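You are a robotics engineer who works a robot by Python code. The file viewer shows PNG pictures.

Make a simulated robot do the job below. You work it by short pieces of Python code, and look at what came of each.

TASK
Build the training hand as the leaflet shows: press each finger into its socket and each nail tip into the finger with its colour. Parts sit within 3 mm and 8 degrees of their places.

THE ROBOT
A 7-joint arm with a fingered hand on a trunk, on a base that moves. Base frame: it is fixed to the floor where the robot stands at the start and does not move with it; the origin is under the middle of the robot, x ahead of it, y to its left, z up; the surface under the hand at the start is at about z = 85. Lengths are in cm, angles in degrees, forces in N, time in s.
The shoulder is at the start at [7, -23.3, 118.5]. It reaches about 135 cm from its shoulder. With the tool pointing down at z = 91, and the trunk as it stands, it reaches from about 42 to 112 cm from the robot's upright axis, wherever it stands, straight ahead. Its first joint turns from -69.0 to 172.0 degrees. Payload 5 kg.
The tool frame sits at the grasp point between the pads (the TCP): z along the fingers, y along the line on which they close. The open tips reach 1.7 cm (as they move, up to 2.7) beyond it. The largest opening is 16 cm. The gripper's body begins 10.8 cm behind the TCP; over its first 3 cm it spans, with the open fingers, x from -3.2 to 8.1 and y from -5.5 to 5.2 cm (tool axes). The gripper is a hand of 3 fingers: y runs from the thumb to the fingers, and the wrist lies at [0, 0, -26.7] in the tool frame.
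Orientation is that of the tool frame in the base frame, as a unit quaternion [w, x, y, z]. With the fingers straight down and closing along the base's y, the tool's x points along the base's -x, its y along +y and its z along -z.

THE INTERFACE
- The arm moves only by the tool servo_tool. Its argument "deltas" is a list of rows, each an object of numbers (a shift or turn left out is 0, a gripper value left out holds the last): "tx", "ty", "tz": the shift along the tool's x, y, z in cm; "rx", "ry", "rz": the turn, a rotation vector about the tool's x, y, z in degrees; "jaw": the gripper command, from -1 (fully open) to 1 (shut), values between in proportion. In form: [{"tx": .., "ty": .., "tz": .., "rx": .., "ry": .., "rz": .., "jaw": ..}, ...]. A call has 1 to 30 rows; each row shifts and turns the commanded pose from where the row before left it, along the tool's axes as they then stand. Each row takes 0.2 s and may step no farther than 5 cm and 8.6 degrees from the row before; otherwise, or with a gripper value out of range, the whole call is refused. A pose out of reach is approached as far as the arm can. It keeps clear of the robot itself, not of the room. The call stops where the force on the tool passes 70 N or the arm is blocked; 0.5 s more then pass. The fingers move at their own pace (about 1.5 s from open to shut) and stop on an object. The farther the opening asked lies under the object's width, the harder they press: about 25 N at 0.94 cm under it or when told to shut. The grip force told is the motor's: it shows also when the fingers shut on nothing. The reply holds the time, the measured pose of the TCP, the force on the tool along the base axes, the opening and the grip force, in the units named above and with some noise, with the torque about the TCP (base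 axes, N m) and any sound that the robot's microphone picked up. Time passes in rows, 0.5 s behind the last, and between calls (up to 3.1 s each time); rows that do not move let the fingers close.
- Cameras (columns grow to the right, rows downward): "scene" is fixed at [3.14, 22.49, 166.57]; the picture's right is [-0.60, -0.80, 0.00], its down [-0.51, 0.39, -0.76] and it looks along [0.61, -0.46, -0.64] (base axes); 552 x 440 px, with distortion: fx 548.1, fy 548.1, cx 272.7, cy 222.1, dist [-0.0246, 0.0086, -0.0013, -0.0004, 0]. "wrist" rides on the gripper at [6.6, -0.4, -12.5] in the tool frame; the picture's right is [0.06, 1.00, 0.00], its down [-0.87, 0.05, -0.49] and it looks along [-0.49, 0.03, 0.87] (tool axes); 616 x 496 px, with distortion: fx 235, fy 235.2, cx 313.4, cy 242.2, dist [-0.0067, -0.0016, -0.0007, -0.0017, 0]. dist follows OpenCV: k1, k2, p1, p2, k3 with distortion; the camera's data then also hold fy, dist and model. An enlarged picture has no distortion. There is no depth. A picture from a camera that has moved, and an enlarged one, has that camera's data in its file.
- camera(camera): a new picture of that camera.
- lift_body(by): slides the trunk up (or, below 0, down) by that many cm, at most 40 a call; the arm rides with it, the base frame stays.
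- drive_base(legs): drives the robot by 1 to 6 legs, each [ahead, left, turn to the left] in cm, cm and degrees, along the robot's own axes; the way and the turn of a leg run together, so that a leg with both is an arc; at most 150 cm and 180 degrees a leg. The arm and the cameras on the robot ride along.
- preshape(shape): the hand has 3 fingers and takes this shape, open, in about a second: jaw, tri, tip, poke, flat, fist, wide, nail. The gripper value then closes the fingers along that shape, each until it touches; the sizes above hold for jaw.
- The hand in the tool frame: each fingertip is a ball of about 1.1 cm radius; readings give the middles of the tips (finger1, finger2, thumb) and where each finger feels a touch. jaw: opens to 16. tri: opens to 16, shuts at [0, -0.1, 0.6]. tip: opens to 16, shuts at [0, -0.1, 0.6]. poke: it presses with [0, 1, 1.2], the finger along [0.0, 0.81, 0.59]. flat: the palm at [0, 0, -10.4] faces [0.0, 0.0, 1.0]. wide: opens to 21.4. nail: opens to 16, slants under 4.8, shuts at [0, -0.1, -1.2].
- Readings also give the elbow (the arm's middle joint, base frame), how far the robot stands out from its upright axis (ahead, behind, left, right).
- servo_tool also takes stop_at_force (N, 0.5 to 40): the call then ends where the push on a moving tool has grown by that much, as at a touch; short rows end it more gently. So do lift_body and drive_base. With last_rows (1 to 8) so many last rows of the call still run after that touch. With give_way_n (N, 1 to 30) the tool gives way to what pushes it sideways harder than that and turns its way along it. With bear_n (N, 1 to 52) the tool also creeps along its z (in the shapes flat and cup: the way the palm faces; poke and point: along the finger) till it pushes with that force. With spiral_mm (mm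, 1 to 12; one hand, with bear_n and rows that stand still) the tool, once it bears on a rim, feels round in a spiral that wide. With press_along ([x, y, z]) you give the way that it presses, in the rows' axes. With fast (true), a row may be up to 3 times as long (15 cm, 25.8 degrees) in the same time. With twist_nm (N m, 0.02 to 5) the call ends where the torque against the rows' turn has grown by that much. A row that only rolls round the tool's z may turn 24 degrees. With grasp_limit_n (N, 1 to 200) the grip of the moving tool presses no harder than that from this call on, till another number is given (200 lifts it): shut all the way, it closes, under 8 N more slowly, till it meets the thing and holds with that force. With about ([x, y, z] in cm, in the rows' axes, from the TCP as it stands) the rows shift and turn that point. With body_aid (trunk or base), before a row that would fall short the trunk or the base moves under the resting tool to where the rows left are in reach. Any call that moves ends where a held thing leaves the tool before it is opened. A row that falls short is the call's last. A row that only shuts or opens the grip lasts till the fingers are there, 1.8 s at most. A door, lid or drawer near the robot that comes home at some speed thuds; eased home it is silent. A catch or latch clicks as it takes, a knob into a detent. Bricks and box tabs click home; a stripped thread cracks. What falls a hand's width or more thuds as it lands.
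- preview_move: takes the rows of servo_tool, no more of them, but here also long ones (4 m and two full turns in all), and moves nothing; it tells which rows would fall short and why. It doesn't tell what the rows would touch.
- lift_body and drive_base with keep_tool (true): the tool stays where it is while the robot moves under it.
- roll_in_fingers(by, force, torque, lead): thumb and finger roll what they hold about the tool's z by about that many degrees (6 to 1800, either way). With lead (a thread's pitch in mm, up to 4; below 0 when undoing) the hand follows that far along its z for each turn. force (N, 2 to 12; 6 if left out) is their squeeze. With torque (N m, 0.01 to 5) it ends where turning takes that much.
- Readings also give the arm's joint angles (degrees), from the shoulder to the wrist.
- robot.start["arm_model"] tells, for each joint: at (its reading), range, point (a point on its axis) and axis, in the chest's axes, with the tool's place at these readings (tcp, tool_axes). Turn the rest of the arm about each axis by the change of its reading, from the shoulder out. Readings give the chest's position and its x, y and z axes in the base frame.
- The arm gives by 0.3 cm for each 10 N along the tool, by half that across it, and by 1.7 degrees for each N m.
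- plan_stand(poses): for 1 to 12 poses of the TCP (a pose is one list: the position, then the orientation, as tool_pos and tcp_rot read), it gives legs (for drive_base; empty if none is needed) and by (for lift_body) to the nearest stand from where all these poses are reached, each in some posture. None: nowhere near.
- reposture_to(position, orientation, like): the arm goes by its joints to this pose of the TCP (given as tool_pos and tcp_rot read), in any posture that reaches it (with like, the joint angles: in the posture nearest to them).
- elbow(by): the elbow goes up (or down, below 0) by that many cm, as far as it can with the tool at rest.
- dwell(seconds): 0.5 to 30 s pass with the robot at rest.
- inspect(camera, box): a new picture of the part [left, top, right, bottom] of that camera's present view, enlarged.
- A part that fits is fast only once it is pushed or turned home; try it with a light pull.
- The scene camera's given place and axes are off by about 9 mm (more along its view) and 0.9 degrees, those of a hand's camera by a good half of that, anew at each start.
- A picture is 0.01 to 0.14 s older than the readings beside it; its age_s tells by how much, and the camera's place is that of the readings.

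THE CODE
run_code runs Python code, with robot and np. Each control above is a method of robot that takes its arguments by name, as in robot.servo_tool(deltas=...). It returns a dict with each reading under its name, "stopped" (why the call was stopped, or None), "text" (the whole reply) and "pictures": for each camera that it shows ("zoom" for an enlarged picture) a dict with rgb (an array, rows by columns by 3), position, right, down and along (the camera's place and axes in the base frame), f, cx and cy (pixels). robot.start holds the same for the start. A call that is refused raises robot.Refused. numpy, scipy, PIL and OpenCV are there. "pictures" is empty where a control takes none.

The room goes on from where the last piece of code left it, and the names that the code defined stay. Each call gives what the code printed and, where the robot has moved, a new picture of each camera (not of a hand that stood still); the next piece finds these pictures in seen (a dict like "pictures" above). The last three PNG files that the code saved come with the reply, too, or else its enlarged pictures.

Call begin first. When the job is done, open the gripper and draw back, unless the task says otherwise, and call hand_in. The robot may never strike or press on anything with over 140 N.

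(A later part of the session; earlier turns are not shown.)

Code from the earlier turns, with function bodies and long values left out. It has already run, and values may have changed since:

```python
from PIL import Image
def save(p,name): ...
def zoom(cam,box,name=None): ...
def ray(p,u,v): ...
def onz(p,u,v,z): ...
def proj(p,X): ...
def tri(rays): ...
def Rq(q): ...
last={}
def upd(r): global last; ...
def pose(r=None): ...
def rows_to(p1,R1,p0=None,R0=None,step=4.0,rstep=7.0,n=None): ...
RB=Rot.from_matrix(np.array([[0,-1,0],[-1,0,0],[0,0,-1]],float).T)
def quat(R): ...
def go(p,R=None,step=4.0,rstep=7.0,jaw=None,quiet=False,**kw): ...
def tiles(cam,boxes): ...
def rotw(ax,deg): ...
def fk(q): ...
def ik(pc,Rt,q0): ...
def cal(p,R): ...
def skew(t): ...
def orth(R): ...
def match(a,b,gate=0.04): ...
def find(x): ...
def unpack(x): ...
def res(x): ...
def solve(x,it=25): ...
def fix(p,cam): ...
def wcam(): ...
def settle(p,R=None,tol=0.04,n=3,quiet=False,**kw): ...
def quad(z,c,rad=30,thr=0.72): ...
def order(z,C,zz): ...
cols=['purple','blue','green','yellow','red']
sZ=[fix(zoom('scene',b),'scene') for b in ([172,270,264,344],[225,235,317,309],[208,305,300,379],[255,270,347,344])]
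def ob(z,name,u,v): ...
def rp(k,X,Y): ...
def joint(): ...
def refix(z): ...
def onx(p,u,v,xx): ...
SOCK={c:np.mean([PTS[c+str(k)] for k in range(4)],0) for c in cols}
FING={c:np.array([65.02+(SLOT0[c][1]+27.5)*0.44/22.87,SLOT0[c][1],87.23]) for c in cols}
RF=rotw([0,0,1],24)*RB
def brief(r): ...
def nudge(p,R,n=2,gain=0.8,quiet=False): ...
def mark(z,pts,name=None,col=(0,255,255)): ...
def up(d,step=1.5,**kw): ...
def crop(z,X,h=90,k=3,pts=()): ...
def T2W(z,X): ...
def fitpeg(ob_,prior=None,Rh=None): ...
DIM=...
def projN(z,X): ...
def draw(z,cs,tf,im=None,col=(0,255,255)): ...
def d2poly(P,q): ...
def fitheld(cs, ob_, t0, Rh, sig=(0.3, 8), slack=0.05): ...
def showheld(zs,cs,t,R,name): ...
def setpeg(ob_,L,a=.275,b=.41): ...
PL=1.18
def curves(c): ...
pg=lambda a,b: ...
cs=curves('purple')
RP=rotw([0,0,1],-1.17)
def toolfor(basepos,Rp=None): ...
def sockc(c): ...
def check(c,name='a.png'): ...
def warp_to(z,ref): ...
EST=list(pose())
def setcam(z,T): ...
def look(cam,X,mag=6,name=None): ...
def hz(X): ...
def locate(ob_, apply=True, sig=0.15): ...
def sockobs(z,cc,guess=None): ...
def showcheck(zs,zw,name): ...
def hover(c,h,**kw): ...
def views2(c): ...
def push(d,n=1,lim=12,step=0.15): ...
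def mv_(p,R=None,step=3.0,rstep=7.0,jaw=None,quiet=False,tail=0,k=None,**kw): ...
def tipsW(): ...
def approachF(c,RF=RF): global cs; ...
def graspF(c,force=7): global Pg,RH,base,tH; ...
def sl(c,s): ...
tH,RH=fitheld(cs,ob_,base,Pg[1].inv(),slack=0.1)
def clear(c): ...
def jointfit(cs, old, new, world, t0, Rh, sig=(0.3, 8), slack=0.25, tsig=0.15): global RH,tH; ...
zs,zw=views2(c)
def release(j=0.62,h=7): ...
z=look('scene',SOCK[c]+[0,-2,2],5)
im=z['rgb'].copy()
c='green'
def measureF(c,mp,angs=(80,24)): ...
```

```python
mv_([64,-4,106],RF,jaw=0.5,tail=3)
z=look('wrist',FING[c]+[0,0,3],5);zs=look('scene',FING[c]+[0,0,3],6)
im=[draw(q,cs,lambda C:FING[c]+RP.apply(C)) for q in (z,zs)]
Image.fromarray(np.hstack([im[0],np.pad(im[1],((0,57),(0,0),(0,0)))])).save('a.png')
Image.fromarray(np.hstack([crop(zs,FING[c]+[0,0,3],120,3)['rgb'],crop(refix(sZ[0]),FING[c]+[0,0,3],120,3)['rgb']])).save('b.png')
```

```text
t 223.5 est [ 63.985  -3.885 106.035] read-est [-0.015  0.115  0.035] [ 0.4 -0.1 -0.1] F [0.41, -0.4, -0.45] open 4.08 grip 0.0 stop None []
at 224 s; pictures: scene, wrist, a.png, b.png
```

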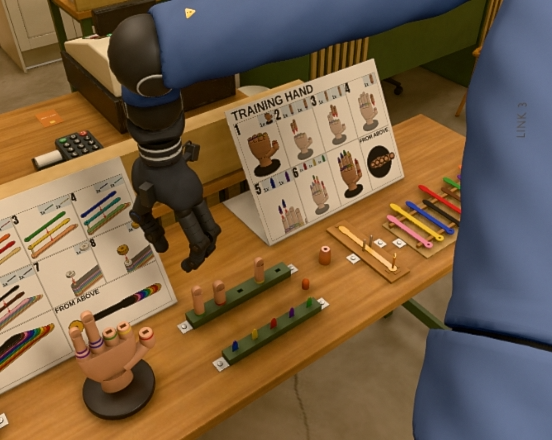

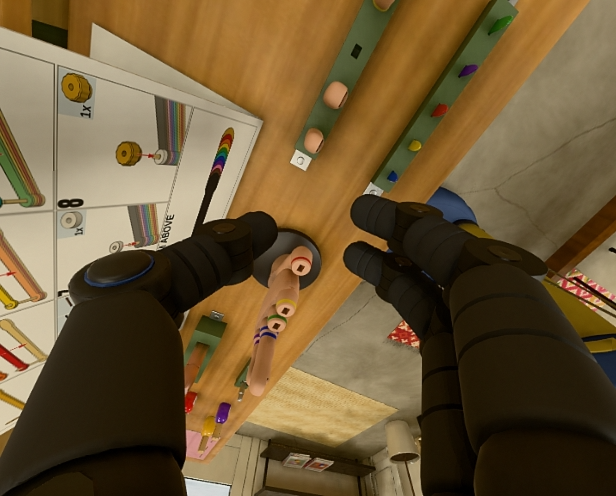

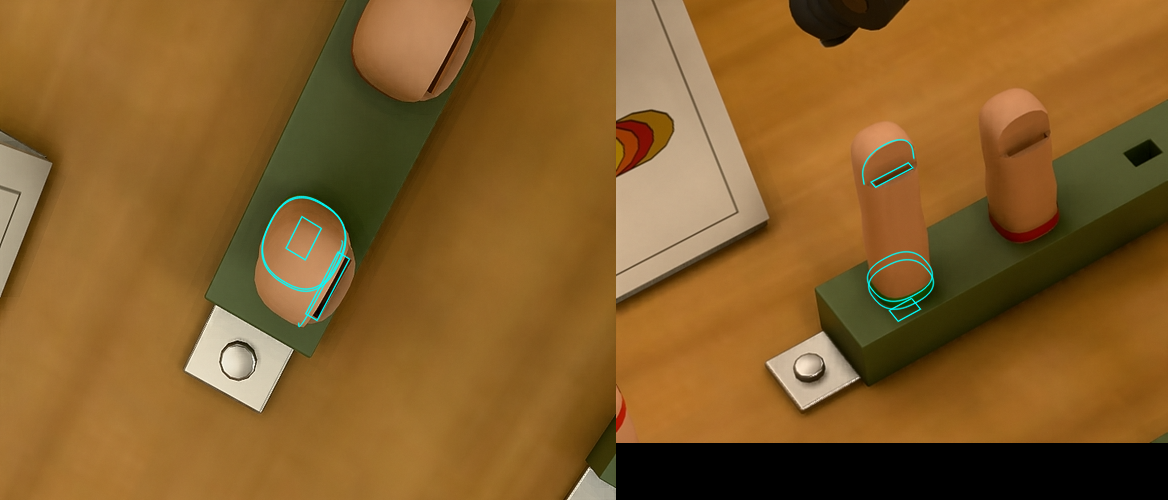

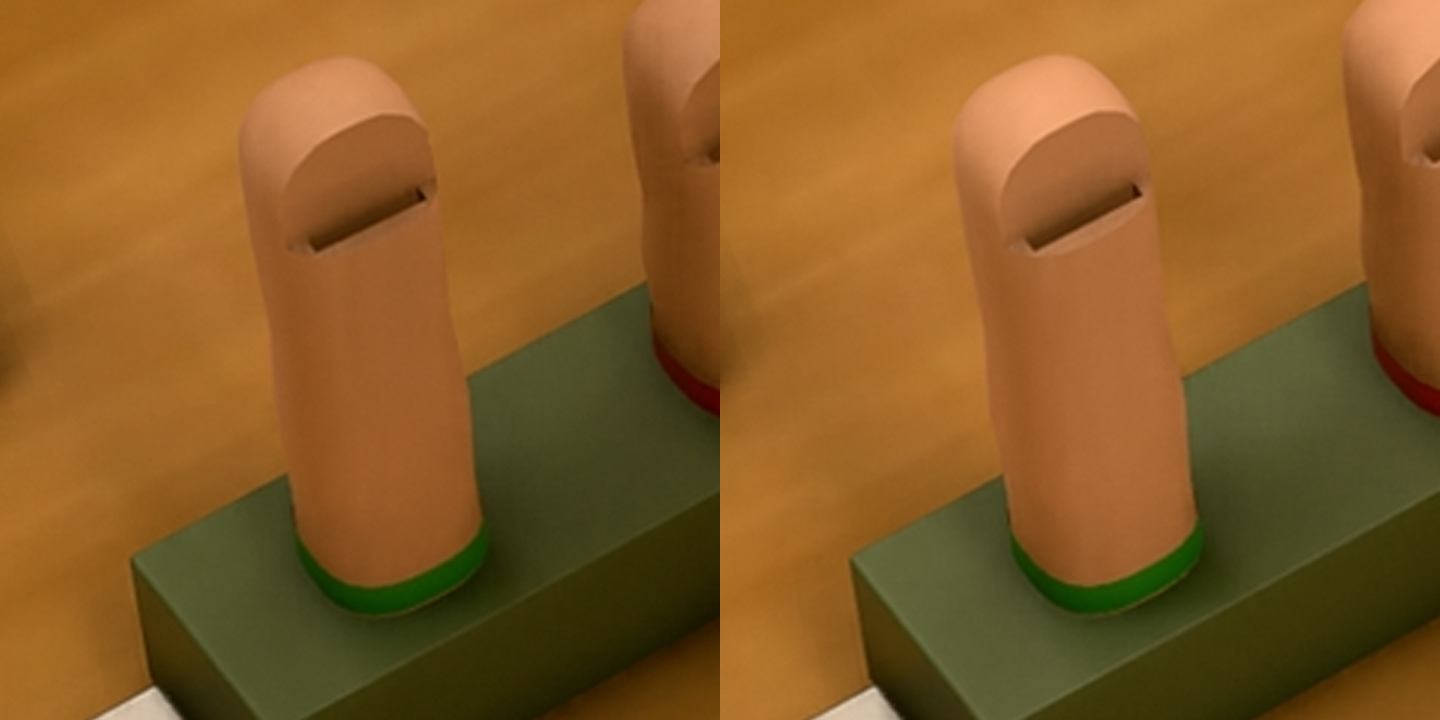

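```python
def approachF(c,RF=RF,below=1.1,yoff=0.33):
    global cs
    cs=curves(c)
    g=FING[c]+[0,0,DIM[c]['hs']-below+0.55]-RF.apply([0,yoff,0])
    mv_(g+[0,0,11],RF,jaw=0.58,tail=1);mv_(g+[0,0,4.5],RF,step=2,tail=1)
    mv_(g,RF,step=1,stop_at_force=4,tail=2)
    z=look('wrist',FING[c]+[0,0,3],4);zs=look('scene',FING[c]+[0,0,3],6)
    im=[draw(q,cs,lambda C:FING[c]+RP.apply(C)) for q in (z,zs)]
    Image.fromarray(np.hstack([im[0],np.pad(im[1],((0,57),(0,0),(0,0)))])).save('a.png')
    return g,z
g,zg=approachF(c)
r=upd(robot.servo_tool(deltas=[{'jaw':1.0}]+[{'tx':0}]*8,grasp_limit_n=9));print(r['opening'],r['finger_force'],r['fingertips'],r.get('touch'),r['mean force'])
r=upd(robot.dwell(seconds=2));print(r['opening'],r['finger_force'],r['fingertips'],r.get('touch'),r['mean force'],EST[1].inv().apply(r['mean force']))
z1=look('wrist',FING[c]+[0,0,3],4)
Image.fromarray(np.hstack([zg['rgb'],z1['rgb']])).save('b.png')
```

```text
t 224.6 est [ 65.701  -6.733 103.296] read-est [-0.041 -0.047 -0.016] [ 0.3 -0.2 -0.1] F [-0.3, -0.6, -1.0] open 3.49 grip 0.0 stop None []
t 226.0 est [65.724 -6.741 96.856] read-est [ 0.006 -0.029  0.054] [-0.2 -0.  -0.2] F [-0.2, -0.2, 0.3] open 3.42 grip 0.1 stop None []
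t 228.4 est [65.722 -6.754 92.296] read-est [ 0.008 -0.096 -0.016] [-0.2 -0.  -0.2] F [0.23, -0.36, -0.41] open 3.42 grip 0.0 stop None []
0.94 7.3 [[1.49, 1.5, 0.63], [-1.49, 1.29, 0.58], [0.06, -1.53, 0.44]] [[0.79, 0.9, 0.62], [-0.97, 0.67, 0.28], [0.23, -0.72, 0.18]] [0.05, -0.22, 0.03]
0.93 6.9 [[1.49, 1.5, 0.63], [-1.49, 1.29, 0.58], [0.06, -1.53, 0.44]] [[0.79, 0.96, 0.52], [-0.93, 0.68, 0.35], [0.21, -0.67, 0.23]] [0.12, -0.39, 0.19] [ 0.405  0.049 -0.19 ]
at 233 s; pictures: scene, wrist, a.png, b.png
```

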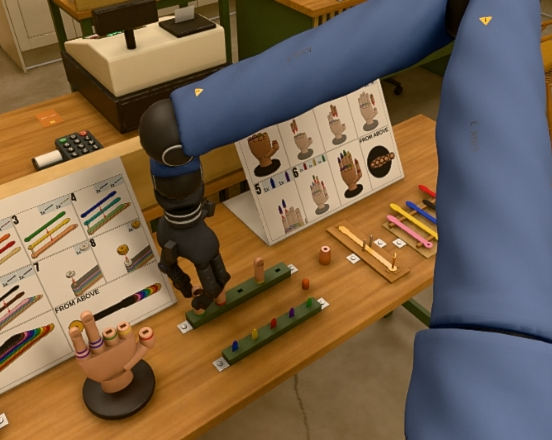

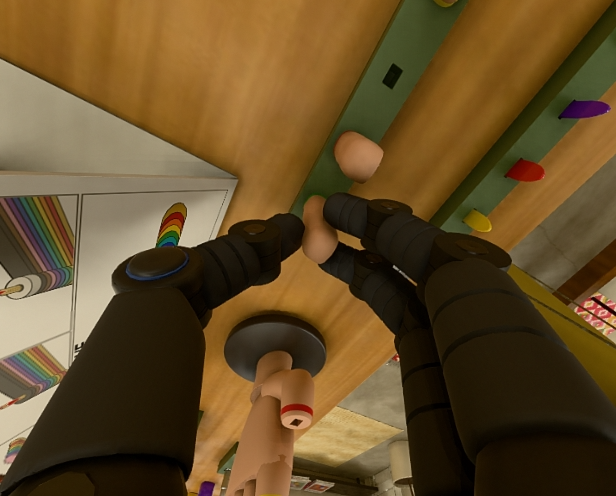

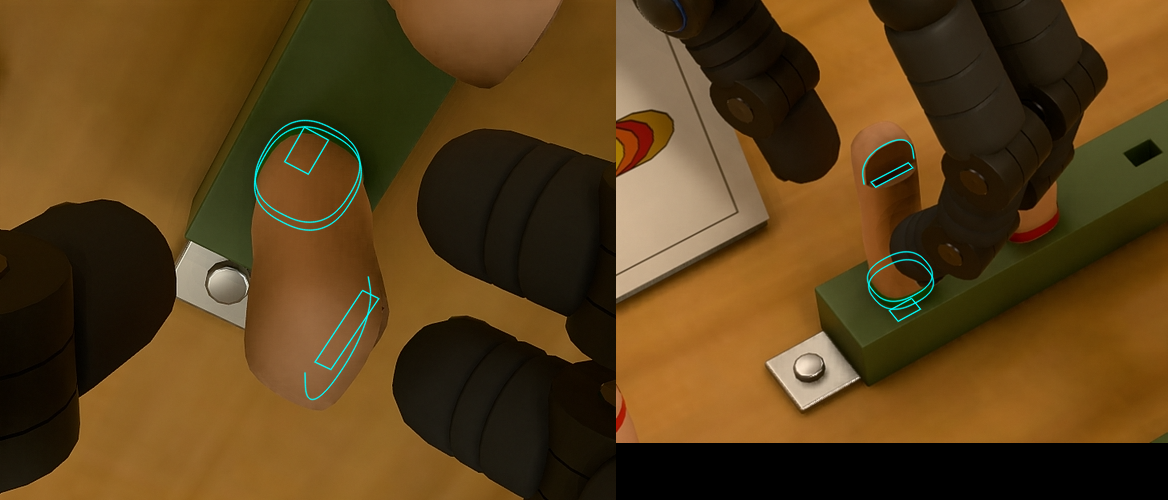

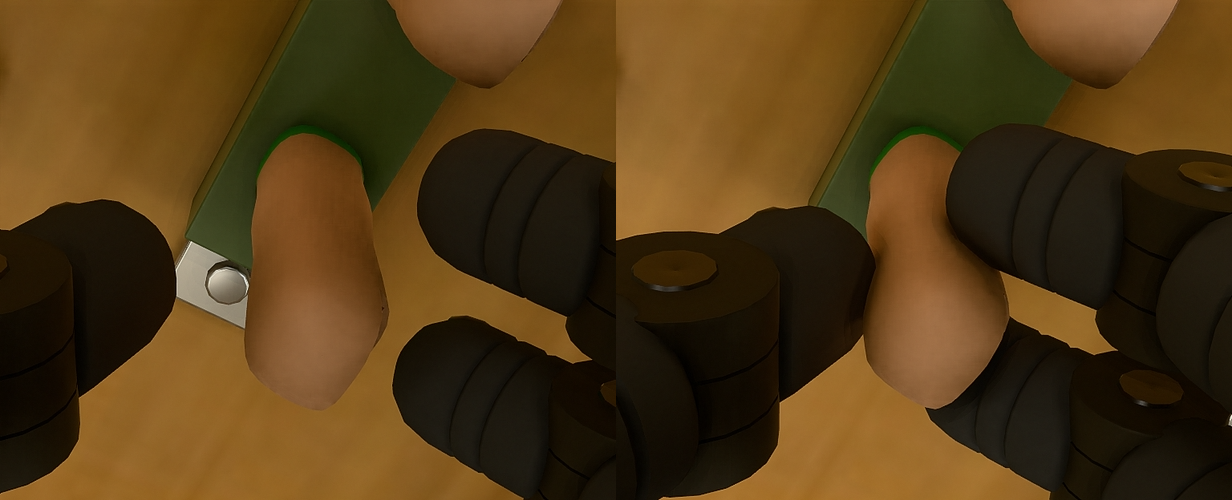

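```python
Pg=tuple(EST);base=EST[1].inv().apply(FING[c]-EST[0]);tH,RH=base,EST[1].inv()*RP
def lift_steps(n=5,d=0.3,flim=1.2):
    ims=[]
    for i in range(n):
        r=mv_(EST[0]+[0,0,d],tail=4,quiet=True,stop_at_force=4);F=np.array(r.get('mean force',r['ft_force']))
        print(EST[0][2].round(2),F,r['opening'],r['finger_force'],r.get('touch'),r['stopped'])
        if r['stopped'] or F[2]<-flim: return False
    return True
ok=lift_steps(6)
z2=look('wrist',hz(tH+[0,0,-3]),4);zs=look('scene',hz(tH+[0,0,-2]),6)
Image.fromarray(np.hstack([z1['rgb'],z2['rgb'],np.pad(zs['rgb'],((0,57),(0,0),(0,0)))])).save('b.png')
```

```text
92.6 [ 0.1  -0.22 -1.23] 0.92 6.5 [[0.81, 0.88, 0.54], [-1.05, 0.68, 0.33], [0.18, -0.76, 0.15]] None
at 234 s; pictures: scene, wrist, b.png
```

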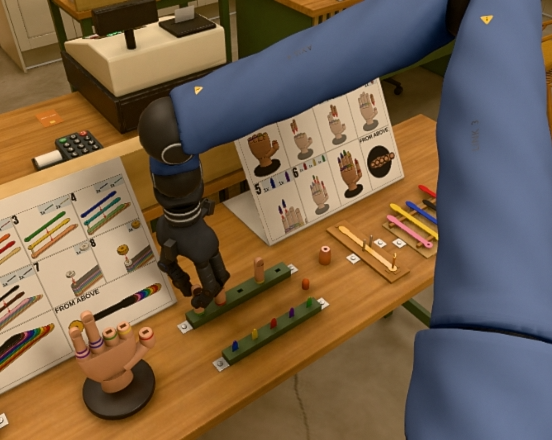

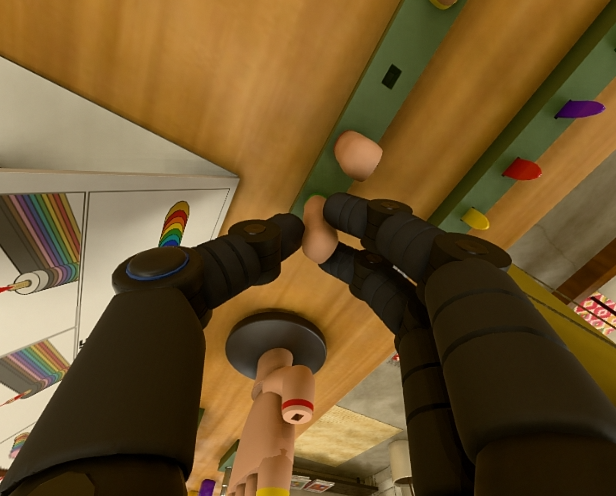

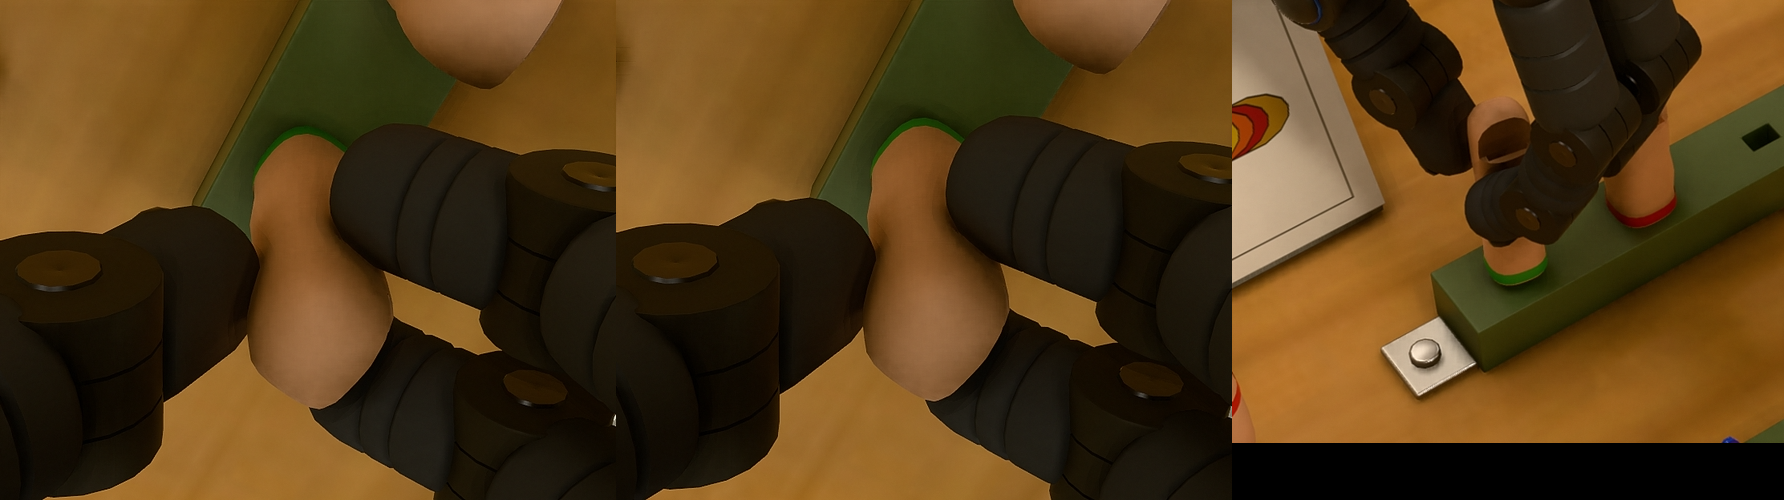

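```python
ok=lift_steps(5,flim=2.5)
z2=look('wrist',hz(tH+[0,0,-3]),4);zs=look('scene',hz(tH+[0,0,-2]),6)
Image.fromarray(np.hstack([z1['rgb'],z2['rgb'],np.pad(zs['rgb'],((0,57),(0,0),(0,0)))])).save('b.png')
```

```text
92.9 [-0.38 -0.48 -1.73] 0.87 6.6 [[0.79, 0.91, 0.46], [-0.8, 0.77, 0.39], [0.22, -0.68, 0.21]] None
93.2 [-0.62 -0.02  0.16] 0.84 6.6 [[0.82, 0.92, 0.6], [-0.92, 0.74, 0.38], [0.2, -0.64, 0.17]] None
93.5 [-0.06 -0.02 -0.11] 0.84 6.7 [[0.75, 0.86, 0.53], [-0.89, 0.7, 0.46], [0.18, -0.59, 0.18]] None
93.8 [ 0.04  0.04 -0.15] 0.84 7.5 [[0.71, 0.9, 0.42], [-0.92, 0.64, 0.38], [0.17, -0.65, 0.25]] None
94.1 [ 0.1   0.16 -0.22] 0.84 7.3 [[0.79, 0.89, 0.56], [-0.92, 0.71, 0.34], [0.17, -0.58, 0.13]] None
at 241 s; pictures: scene, wrist, b.png
```

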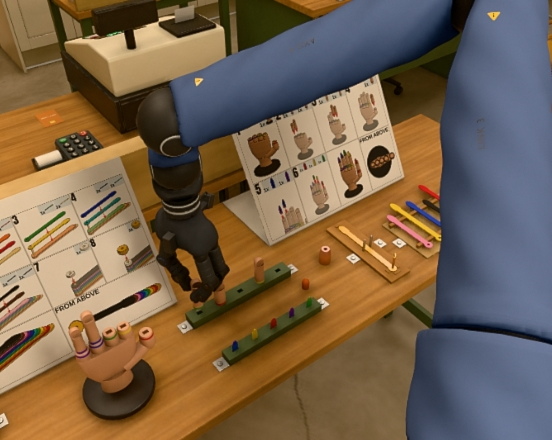

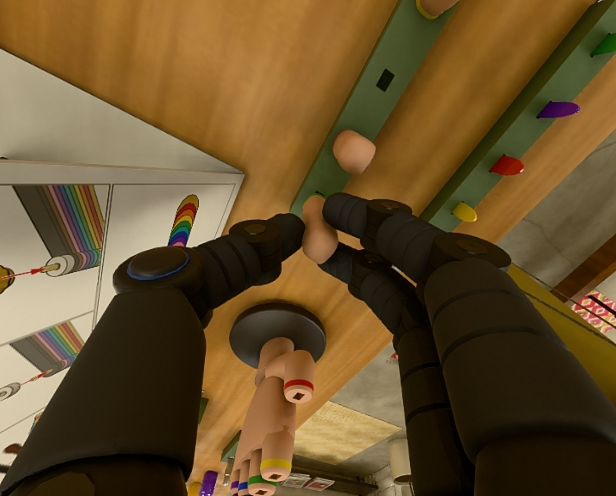

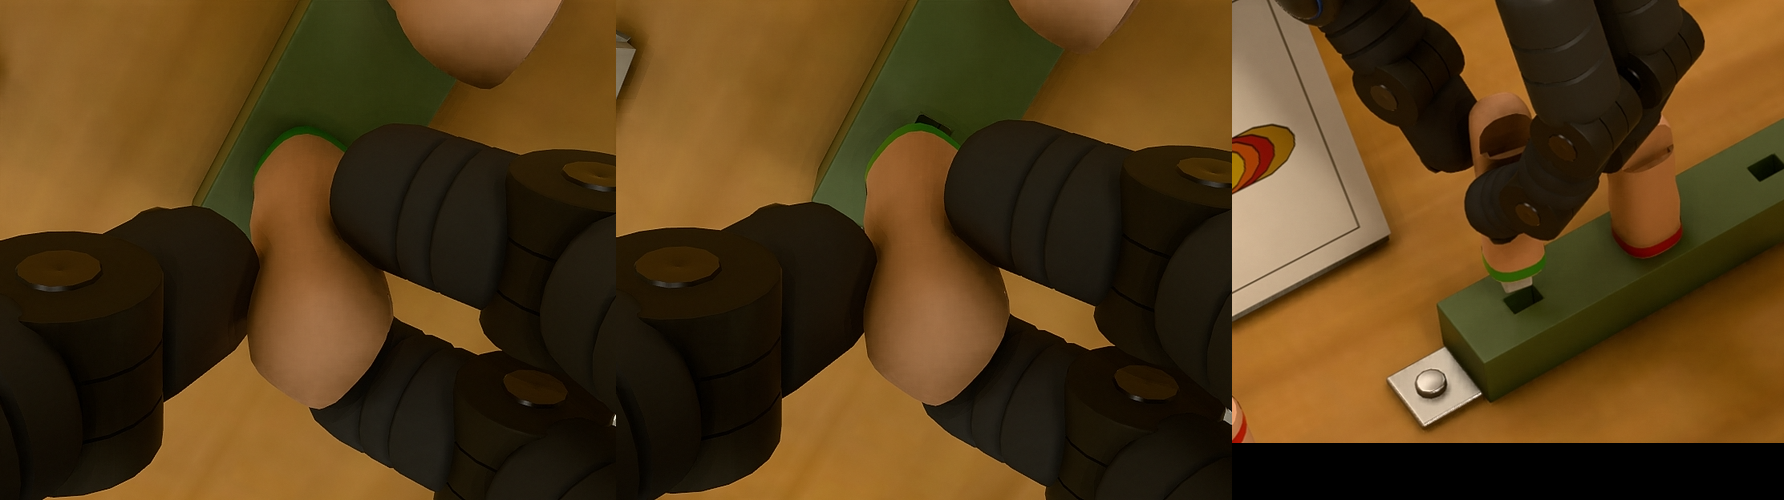

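```python
mv_(EST[0]+[0,0,4],step=1.5)
M=measureF(c,[60.8,6,114])
```

```text
t 241.8 est [65.725 -6.753 98.094] read-est [ 0.005  0.003 -0.004] [-0. -0. -0.] F [0.9, 0.0, 0.4] open 0.84 grip 7.5 stop None []
t 246.0 est [ 60.785   5.935 113.94 ] read-est [-0.015 -0.065 -0.06 ] [0.1 0.2 0.2] F [-0.33, 0.29, -0.19] open 0.83 grip 8.5 stop None []
t 248.5 est [ 60.795   6.02  114.005] read-est [-0.005  0.02   0.005] [0.1 0.1 0.2] F [0.1, -0.01, -0.66] open 0.84 grip 9.0 stop None []
[[1.53, 1.47, 0.54], [-1.54, 1.19, 0.58], [0.04, -1.5, 0.47]] 9.0
at 249 s; pictures: scene, wrist, a.png
```

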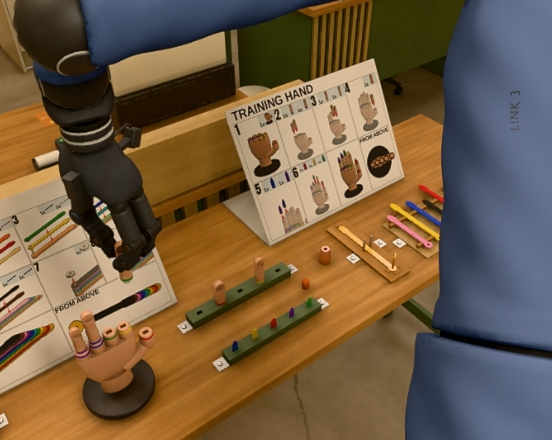

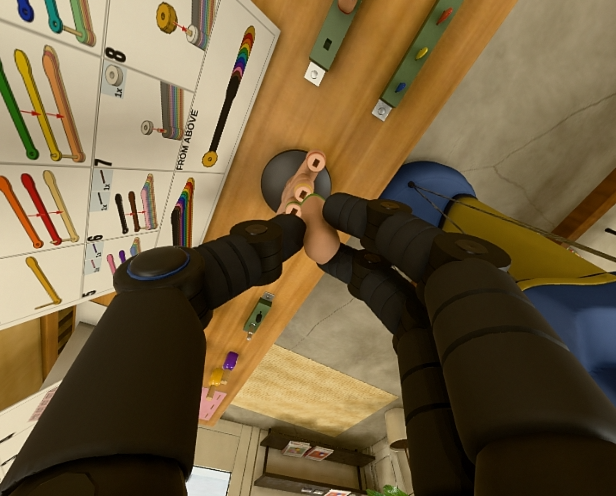

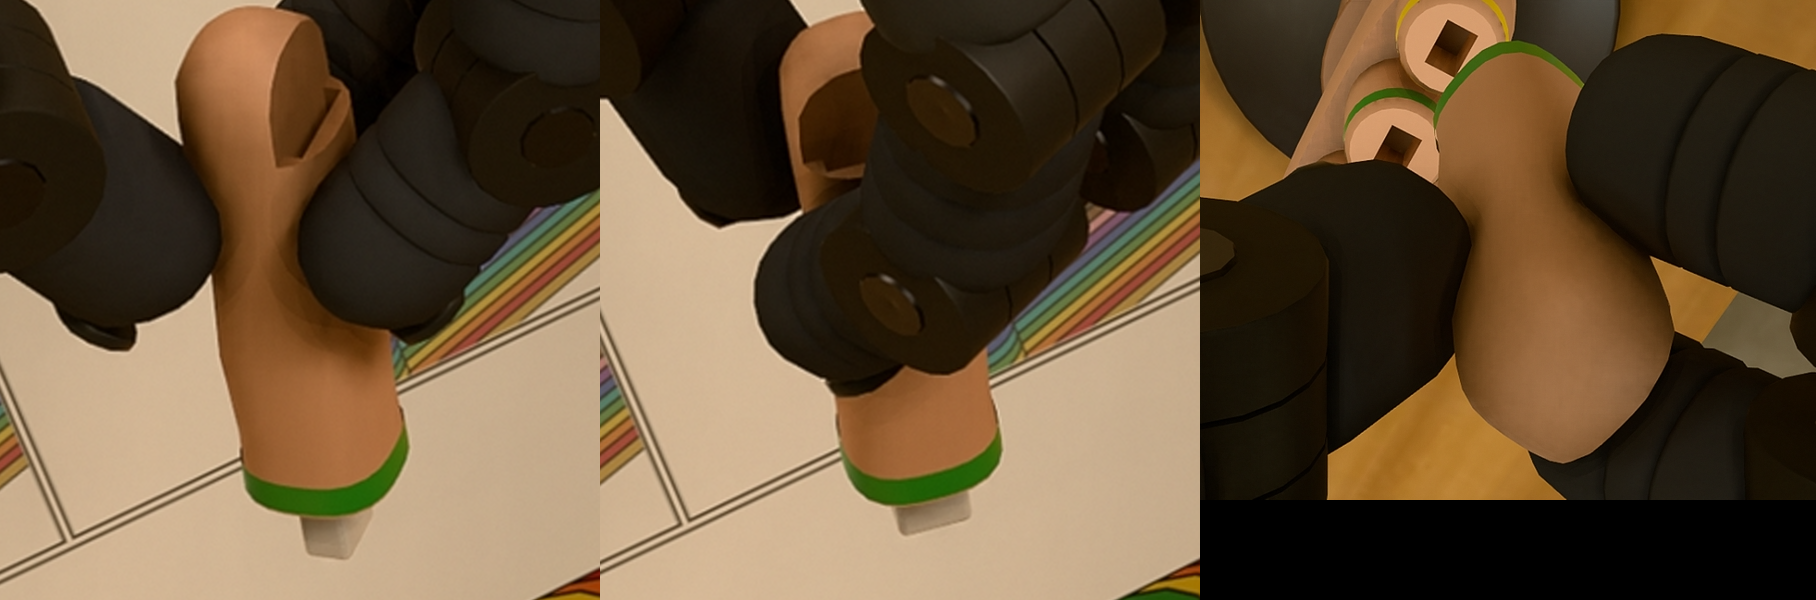

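```python
ob_=[(M[0],pg(1,1),[(305,553)]),(M[0],pg(-1,1),[(348,560)]),(M[0],'rb',[(250,498),(285,513),(330,516),(372,507),(405,468)]),(M[0],sl(c,1),[(300,158)]),(M[0],sl(c,-1),[(342,90)]),(M[0],'face',[(305,19),(283,45),(271,90),(271,130)]),
(M[1],pg(-1,1),[(301,536)]),(M[1],pg(-1,-1),[(371,518)]),(M[1],'rb',[(245,475),(265,499),(300,506),(350,495),(395,472)]),(M[1],'face',[(199,125),(208,95),(235,75)]),(M[1],sl(c,1),[(224,177)]),
(M[2],'rb',[(234,118),(262,60),(300,41),(340,47),(378,76)]),(M[2],'rt',[(272,68),(305,53),(345,62)]),(M[2],'face',[(365,462),(395,452),(440,405)])]
tH,RH=fitheld(cs,ob_,base,Pg[1].inv(),slack=0.2,sig=(0.2,10))
showheld(M,cs,tH,RH,'a.png')
def clearAt(p,R,cc):
    T=p+R.apply(np.array(last['fingertips']));print(cc,np.round(np.linalg.norm((T-SOCK[cc])[:,:2],axis=1)-1.1-DIM[cc]['r']*0.93,2),'ball z - top',np.round(T[:,2]-SOCK[cc][2]-DIM[cc]['hs']-1.21,2),'yaw',np.degrees((R*RB.inv()).as_rotvec()).round(1))
clearAt(*toolfor(SOCK[c]),'blue')
```

```text
shift [-0.071 -0.268 -0.355] rot(piece axes) [  2.8  -3.3 -11.3] sd [0.04 0.02 0.1  0.28 0.17 1.38] rms mm 0.32 slack [-0.11 -0.03 -0.12 -0.05 -0.01 -0.17]
blue [2.26 0.22 0.07] ball z - top [-1.65 -1.75 -1.82] yaw [-2.   3.9 34. ]
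at 249 s; pictures: a.png
```

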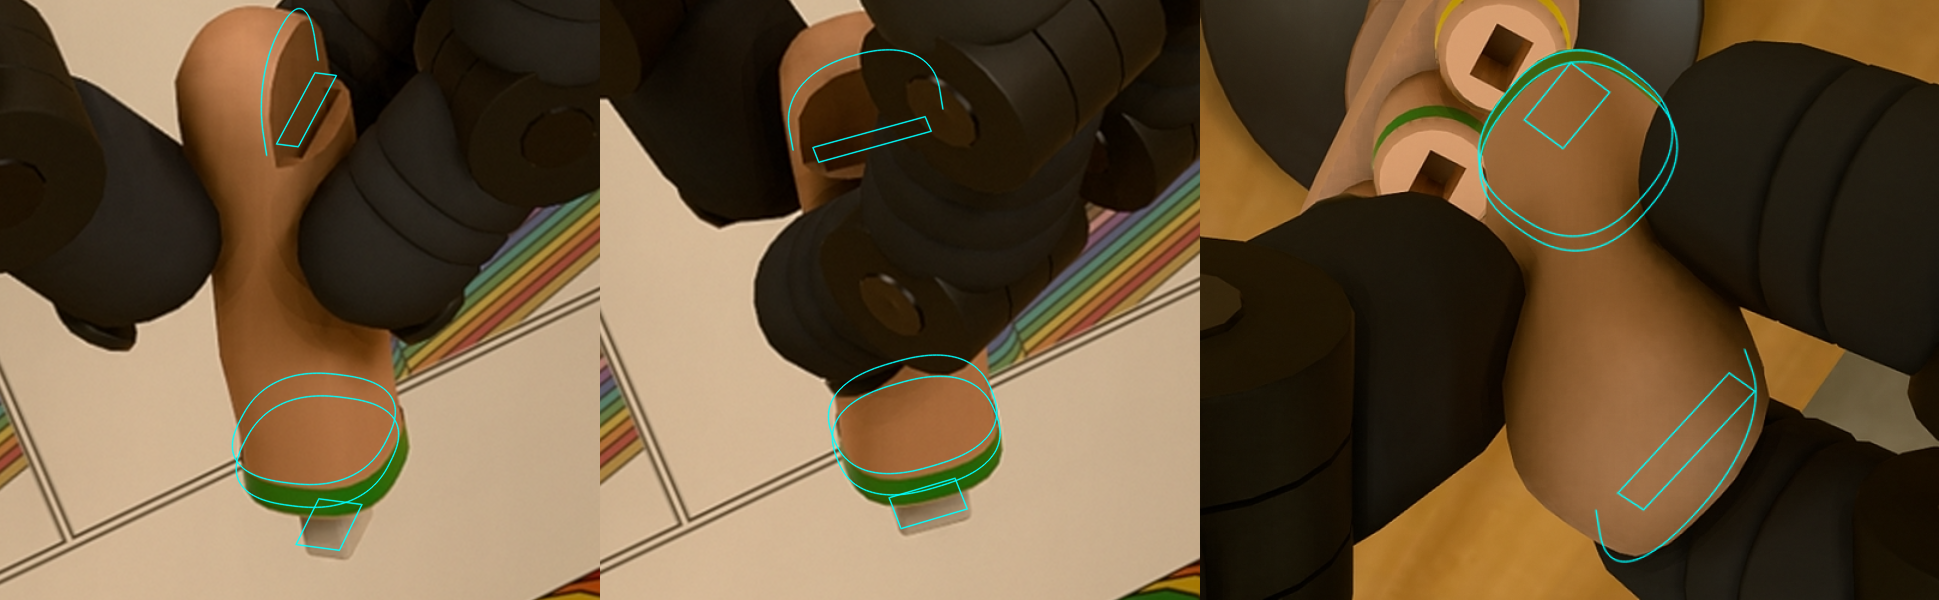

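```python
p,R=toolfor(SOCK[c]+[0,0,PL+6]);mv_(p,R,tail=1)
p,R=toolfor(SOCK[c]+[0,0,PL+1.0]);mv_(p,R,step=0.7,tail=2,stop_at_force=3)
zs,zw=views2(c)
locate(sockobs(zw,'yellow'))
showcheck(zs,zw,'b.png');print('peg bottom - socket',hz(tH+RH.apply([0,0,-PL]))-SOCK[c])
```

```text
t 249.6 est [ 61.123  10.983 111.907] read-est [-0.013 -0.073  0.043] [-0.3 -0.1  0.1] F [-0.5, 0.9, -0.8] open 0.84 grip 9.5 stop None []
t 252.1 est [ 61.135  11.037 106.868] read-est [ 0.015  0.053 -0.048] [-0.1 -0.2  0.2] F [0.3, 0.07, -0.17] open 0.83 grip 9.3 stop None []
tool correction [ 0.176 -0.05  -0.053 -0.005 -0.016  0.006] rms mm 0.03
peg bottom - socket [ 0.192 -0.032  0.926]
at 252 s; pictures: scene, wrist, b.png
```

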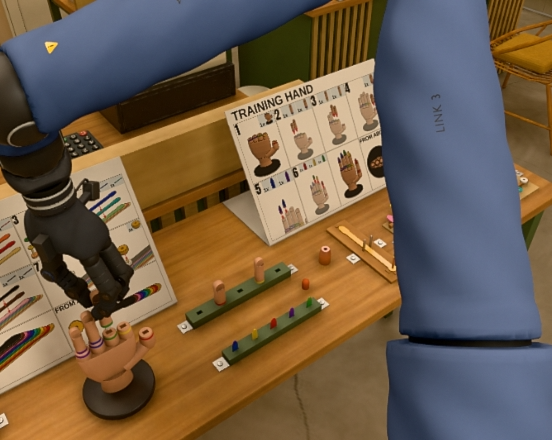

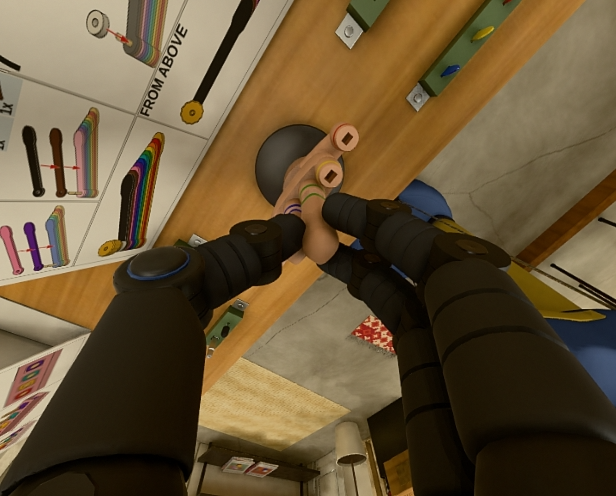

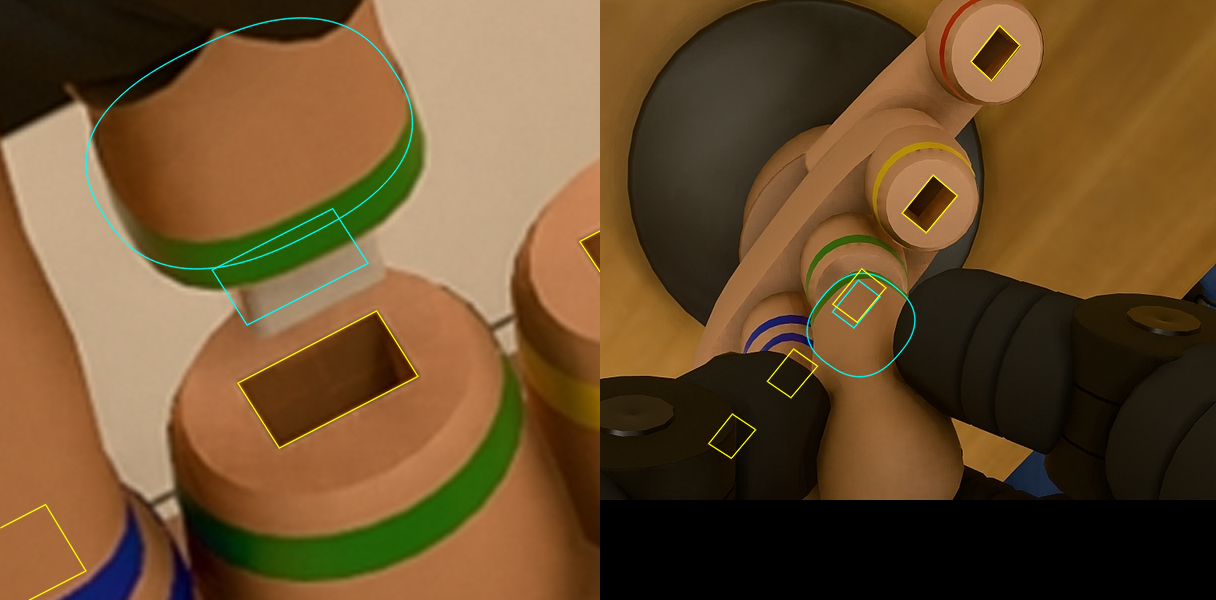

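```python
wo=sockobs(setcam(zw,EST),'yellow')+sockobs(setcam(zw,EST),'red')
jointfit(cs,ob_,[(zs,pg(-1,1),[(262,340)]),(zs,pg(-1,-1),[(387,279)]),(zs,'rb',[(150,262),(210,288),(290,273),(370,232),(418,180)])],wo,base,Pg[1].inv(),sig=(0.3,10))
print('peg bottom - socket',hz(tH+RH.apply([0,0,-PL]))-SOCK[c])
hover(c,0.25,stop_at_force=3)
zs,zw=views2(c);showcheck(zs,zw,'b.png')
```

```text
shift [-0.064 -0.22  -0.303] rot [  2.7  -3.4 -10.9] tool [-0.059  0.005 -0.089 -0.045 -0.263  0.111] rms mm 0.31 slack [-0.1   0.02 -0.07  0.    0.01 -0.12]
peg bottom - socket [ 0.122 -0.07   0.787]
t 252.9 est [ 61.171  11.04  106.188] read-est [0.019 0.13  0.182] [0.1 0.2 0.1] F [0.24, -0.18, -0.21] open 0.83 grip 9.1 stop None []
at 253 s; pictures: scene, wrist, b.png
```

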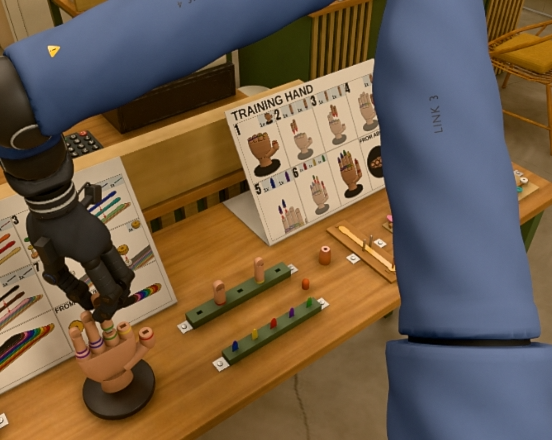

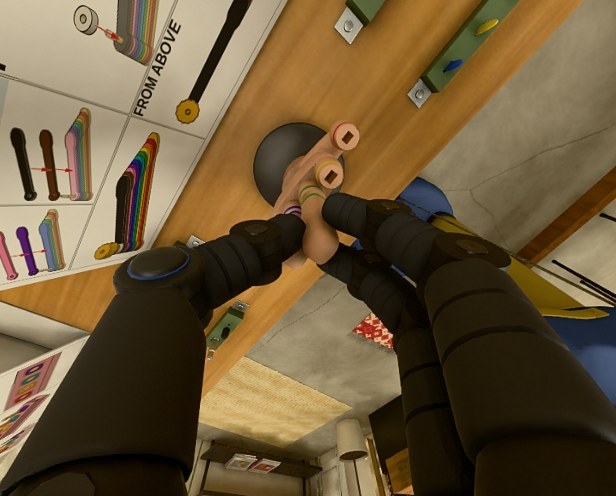

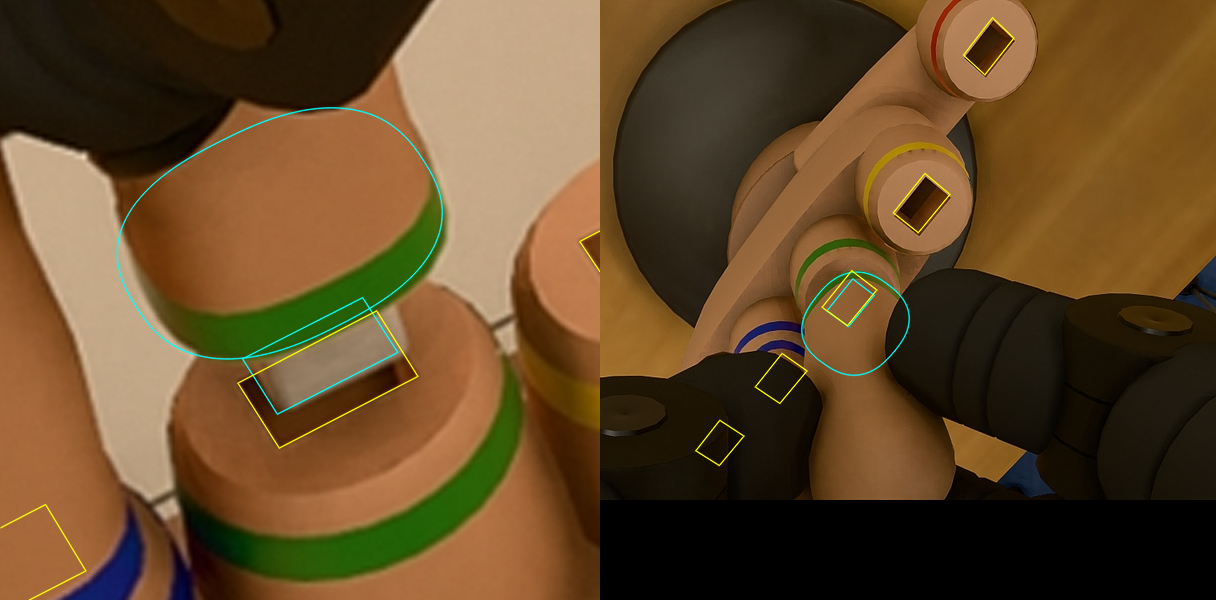

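```python
mv_(EST[0]+[0,0.06,0],tail=1)
def push(d,n=1,lim=12,step=0.15):
    for i in range(n):
        r=mv_(EST[0]+[0,0,-d],step=step,tail=2,stop_at_force=lim,quiet=True)
        F=np.array(r.get('mean force',r['ft_force']));h=[l for l in r['text'].split('\n') if 'heard' in l]
        print('z',EST[0][2].round(2),'read',r['tool_pos'],'F',F,'T',r['wrist_torque'],'open',r['opening'],r['stopped'],h)
        if r['stopped'] or F[2]>lim or h: break
    return r
r=push(0.25,6,lim=4)
print('base - socket',hz(tH)-SOCK[c],r.get('touch'))
zs,zw=views2(c);showcheck(zs,zw,'a.png')
```

```text
t 253.4 est [ 61.171  11.1   106.188] read-est [0.019 0.08  0.152] [0.  0.2 0.1] F [0.0, -0.4, -1.1] open 0.83 grip 8.2 stop None []
z 105.94 read [61.13, 11.11, 106.02] F [ 0.31 -0.52  0.44] T [0.0, 0.03, -0.03] open 0.84 None []
z 105.69 read [61.18, 11.16, 106.01] F [ 1.49 -1.3   3.54] T [0.01, 0.02, -0.06] open 0.9 None []
z 105.95 read [61.11, 11.16, 105.95] F [ 1.74 -2.11  6.44] T [0.01, 0.01, -0.05] open 0.94 stopped in row 4: the force on the tool changed by as much as was asked; the commanded pose now lies on the row's line, as far along as the tool got []
base - socket [-0.079  0.125  1.194] [[0.79, 0.93, 0.46], [-0.9, 0.74, 0.35], [-0.12, -0.68, 0.39]]
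at 257 s; pictures: scene, wrist, a.png
```

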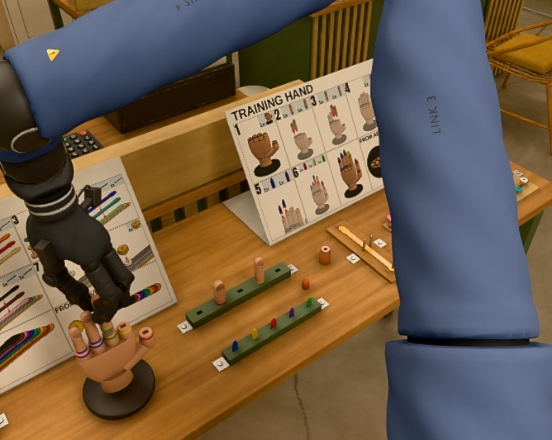

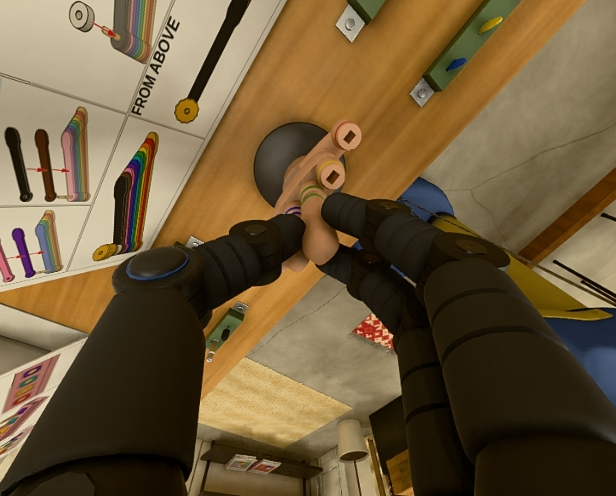

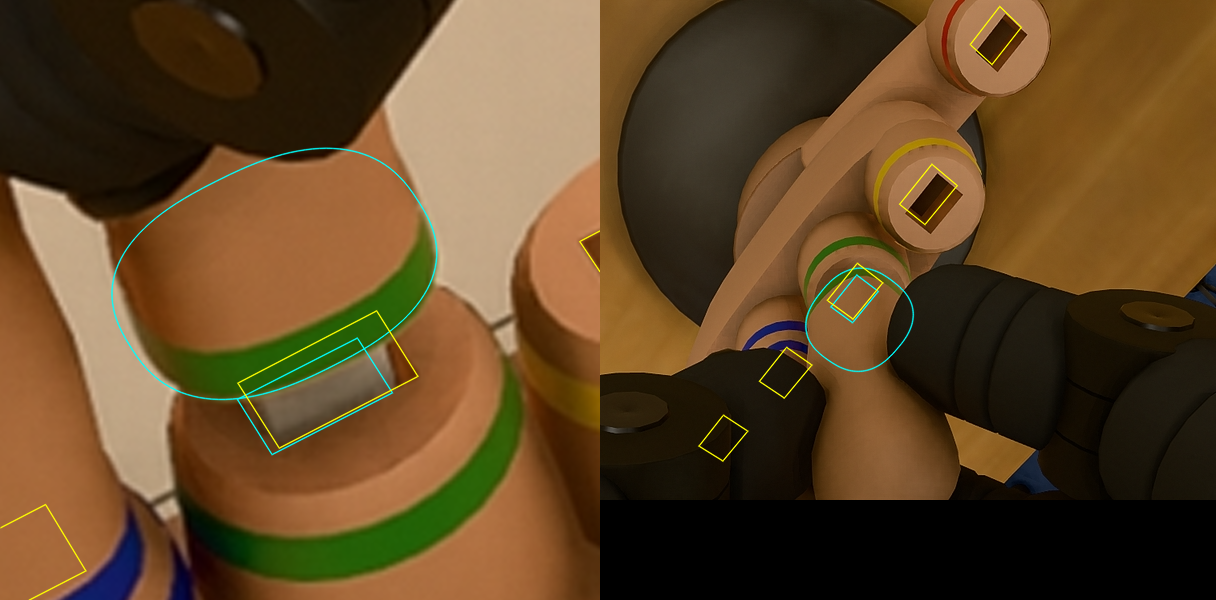

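```python
z=look('scene',SOCK[c]+[0,1,3.5],6);q=crop(z,SOCK[c]+[0,1,3.5],150,3);save(q,'a.png')
print(last['fingertips'],last['touch'])
zw_=look('wrist',hz([0,-0.5,1]),5,'b.png')
r=mv_(EST[0]+[0,0,0.5],tail=4);print(r['touch'])
zs,zw=views2(c);locate(sockobs(zw,'yellow'));showcheck(zs,zw,'c.png')
```

```text
[[1.43, 1.44, 0.55], [-1.51, 1.1, 0.56], [0.03, -1.44, 0.41]] [[0.79, 0.93, 0.46], [-0.9, 0.74, 0.35], [-0.12, -0.68, 0.39]]
t 257.9 est [ 61.11  11.16 106.45] read-est [ 0.04  0.01 -0.07] [ 0.  -0.   0.1] F [-0.34, -0.12, 0.16] open 0.85 grip 6.3 stop None []
[[0.79, 0.9, 0.43], [-0.93, 0.62, 0.5], [0.17, -0.6, 0.29]]
tool correction [ 0.145 -0.035 -0.083 -0.003 -0.014  0.003] rms mm 0.05
at 258 s; pictures: scene, wrist, a.png, b.png, c.png
```

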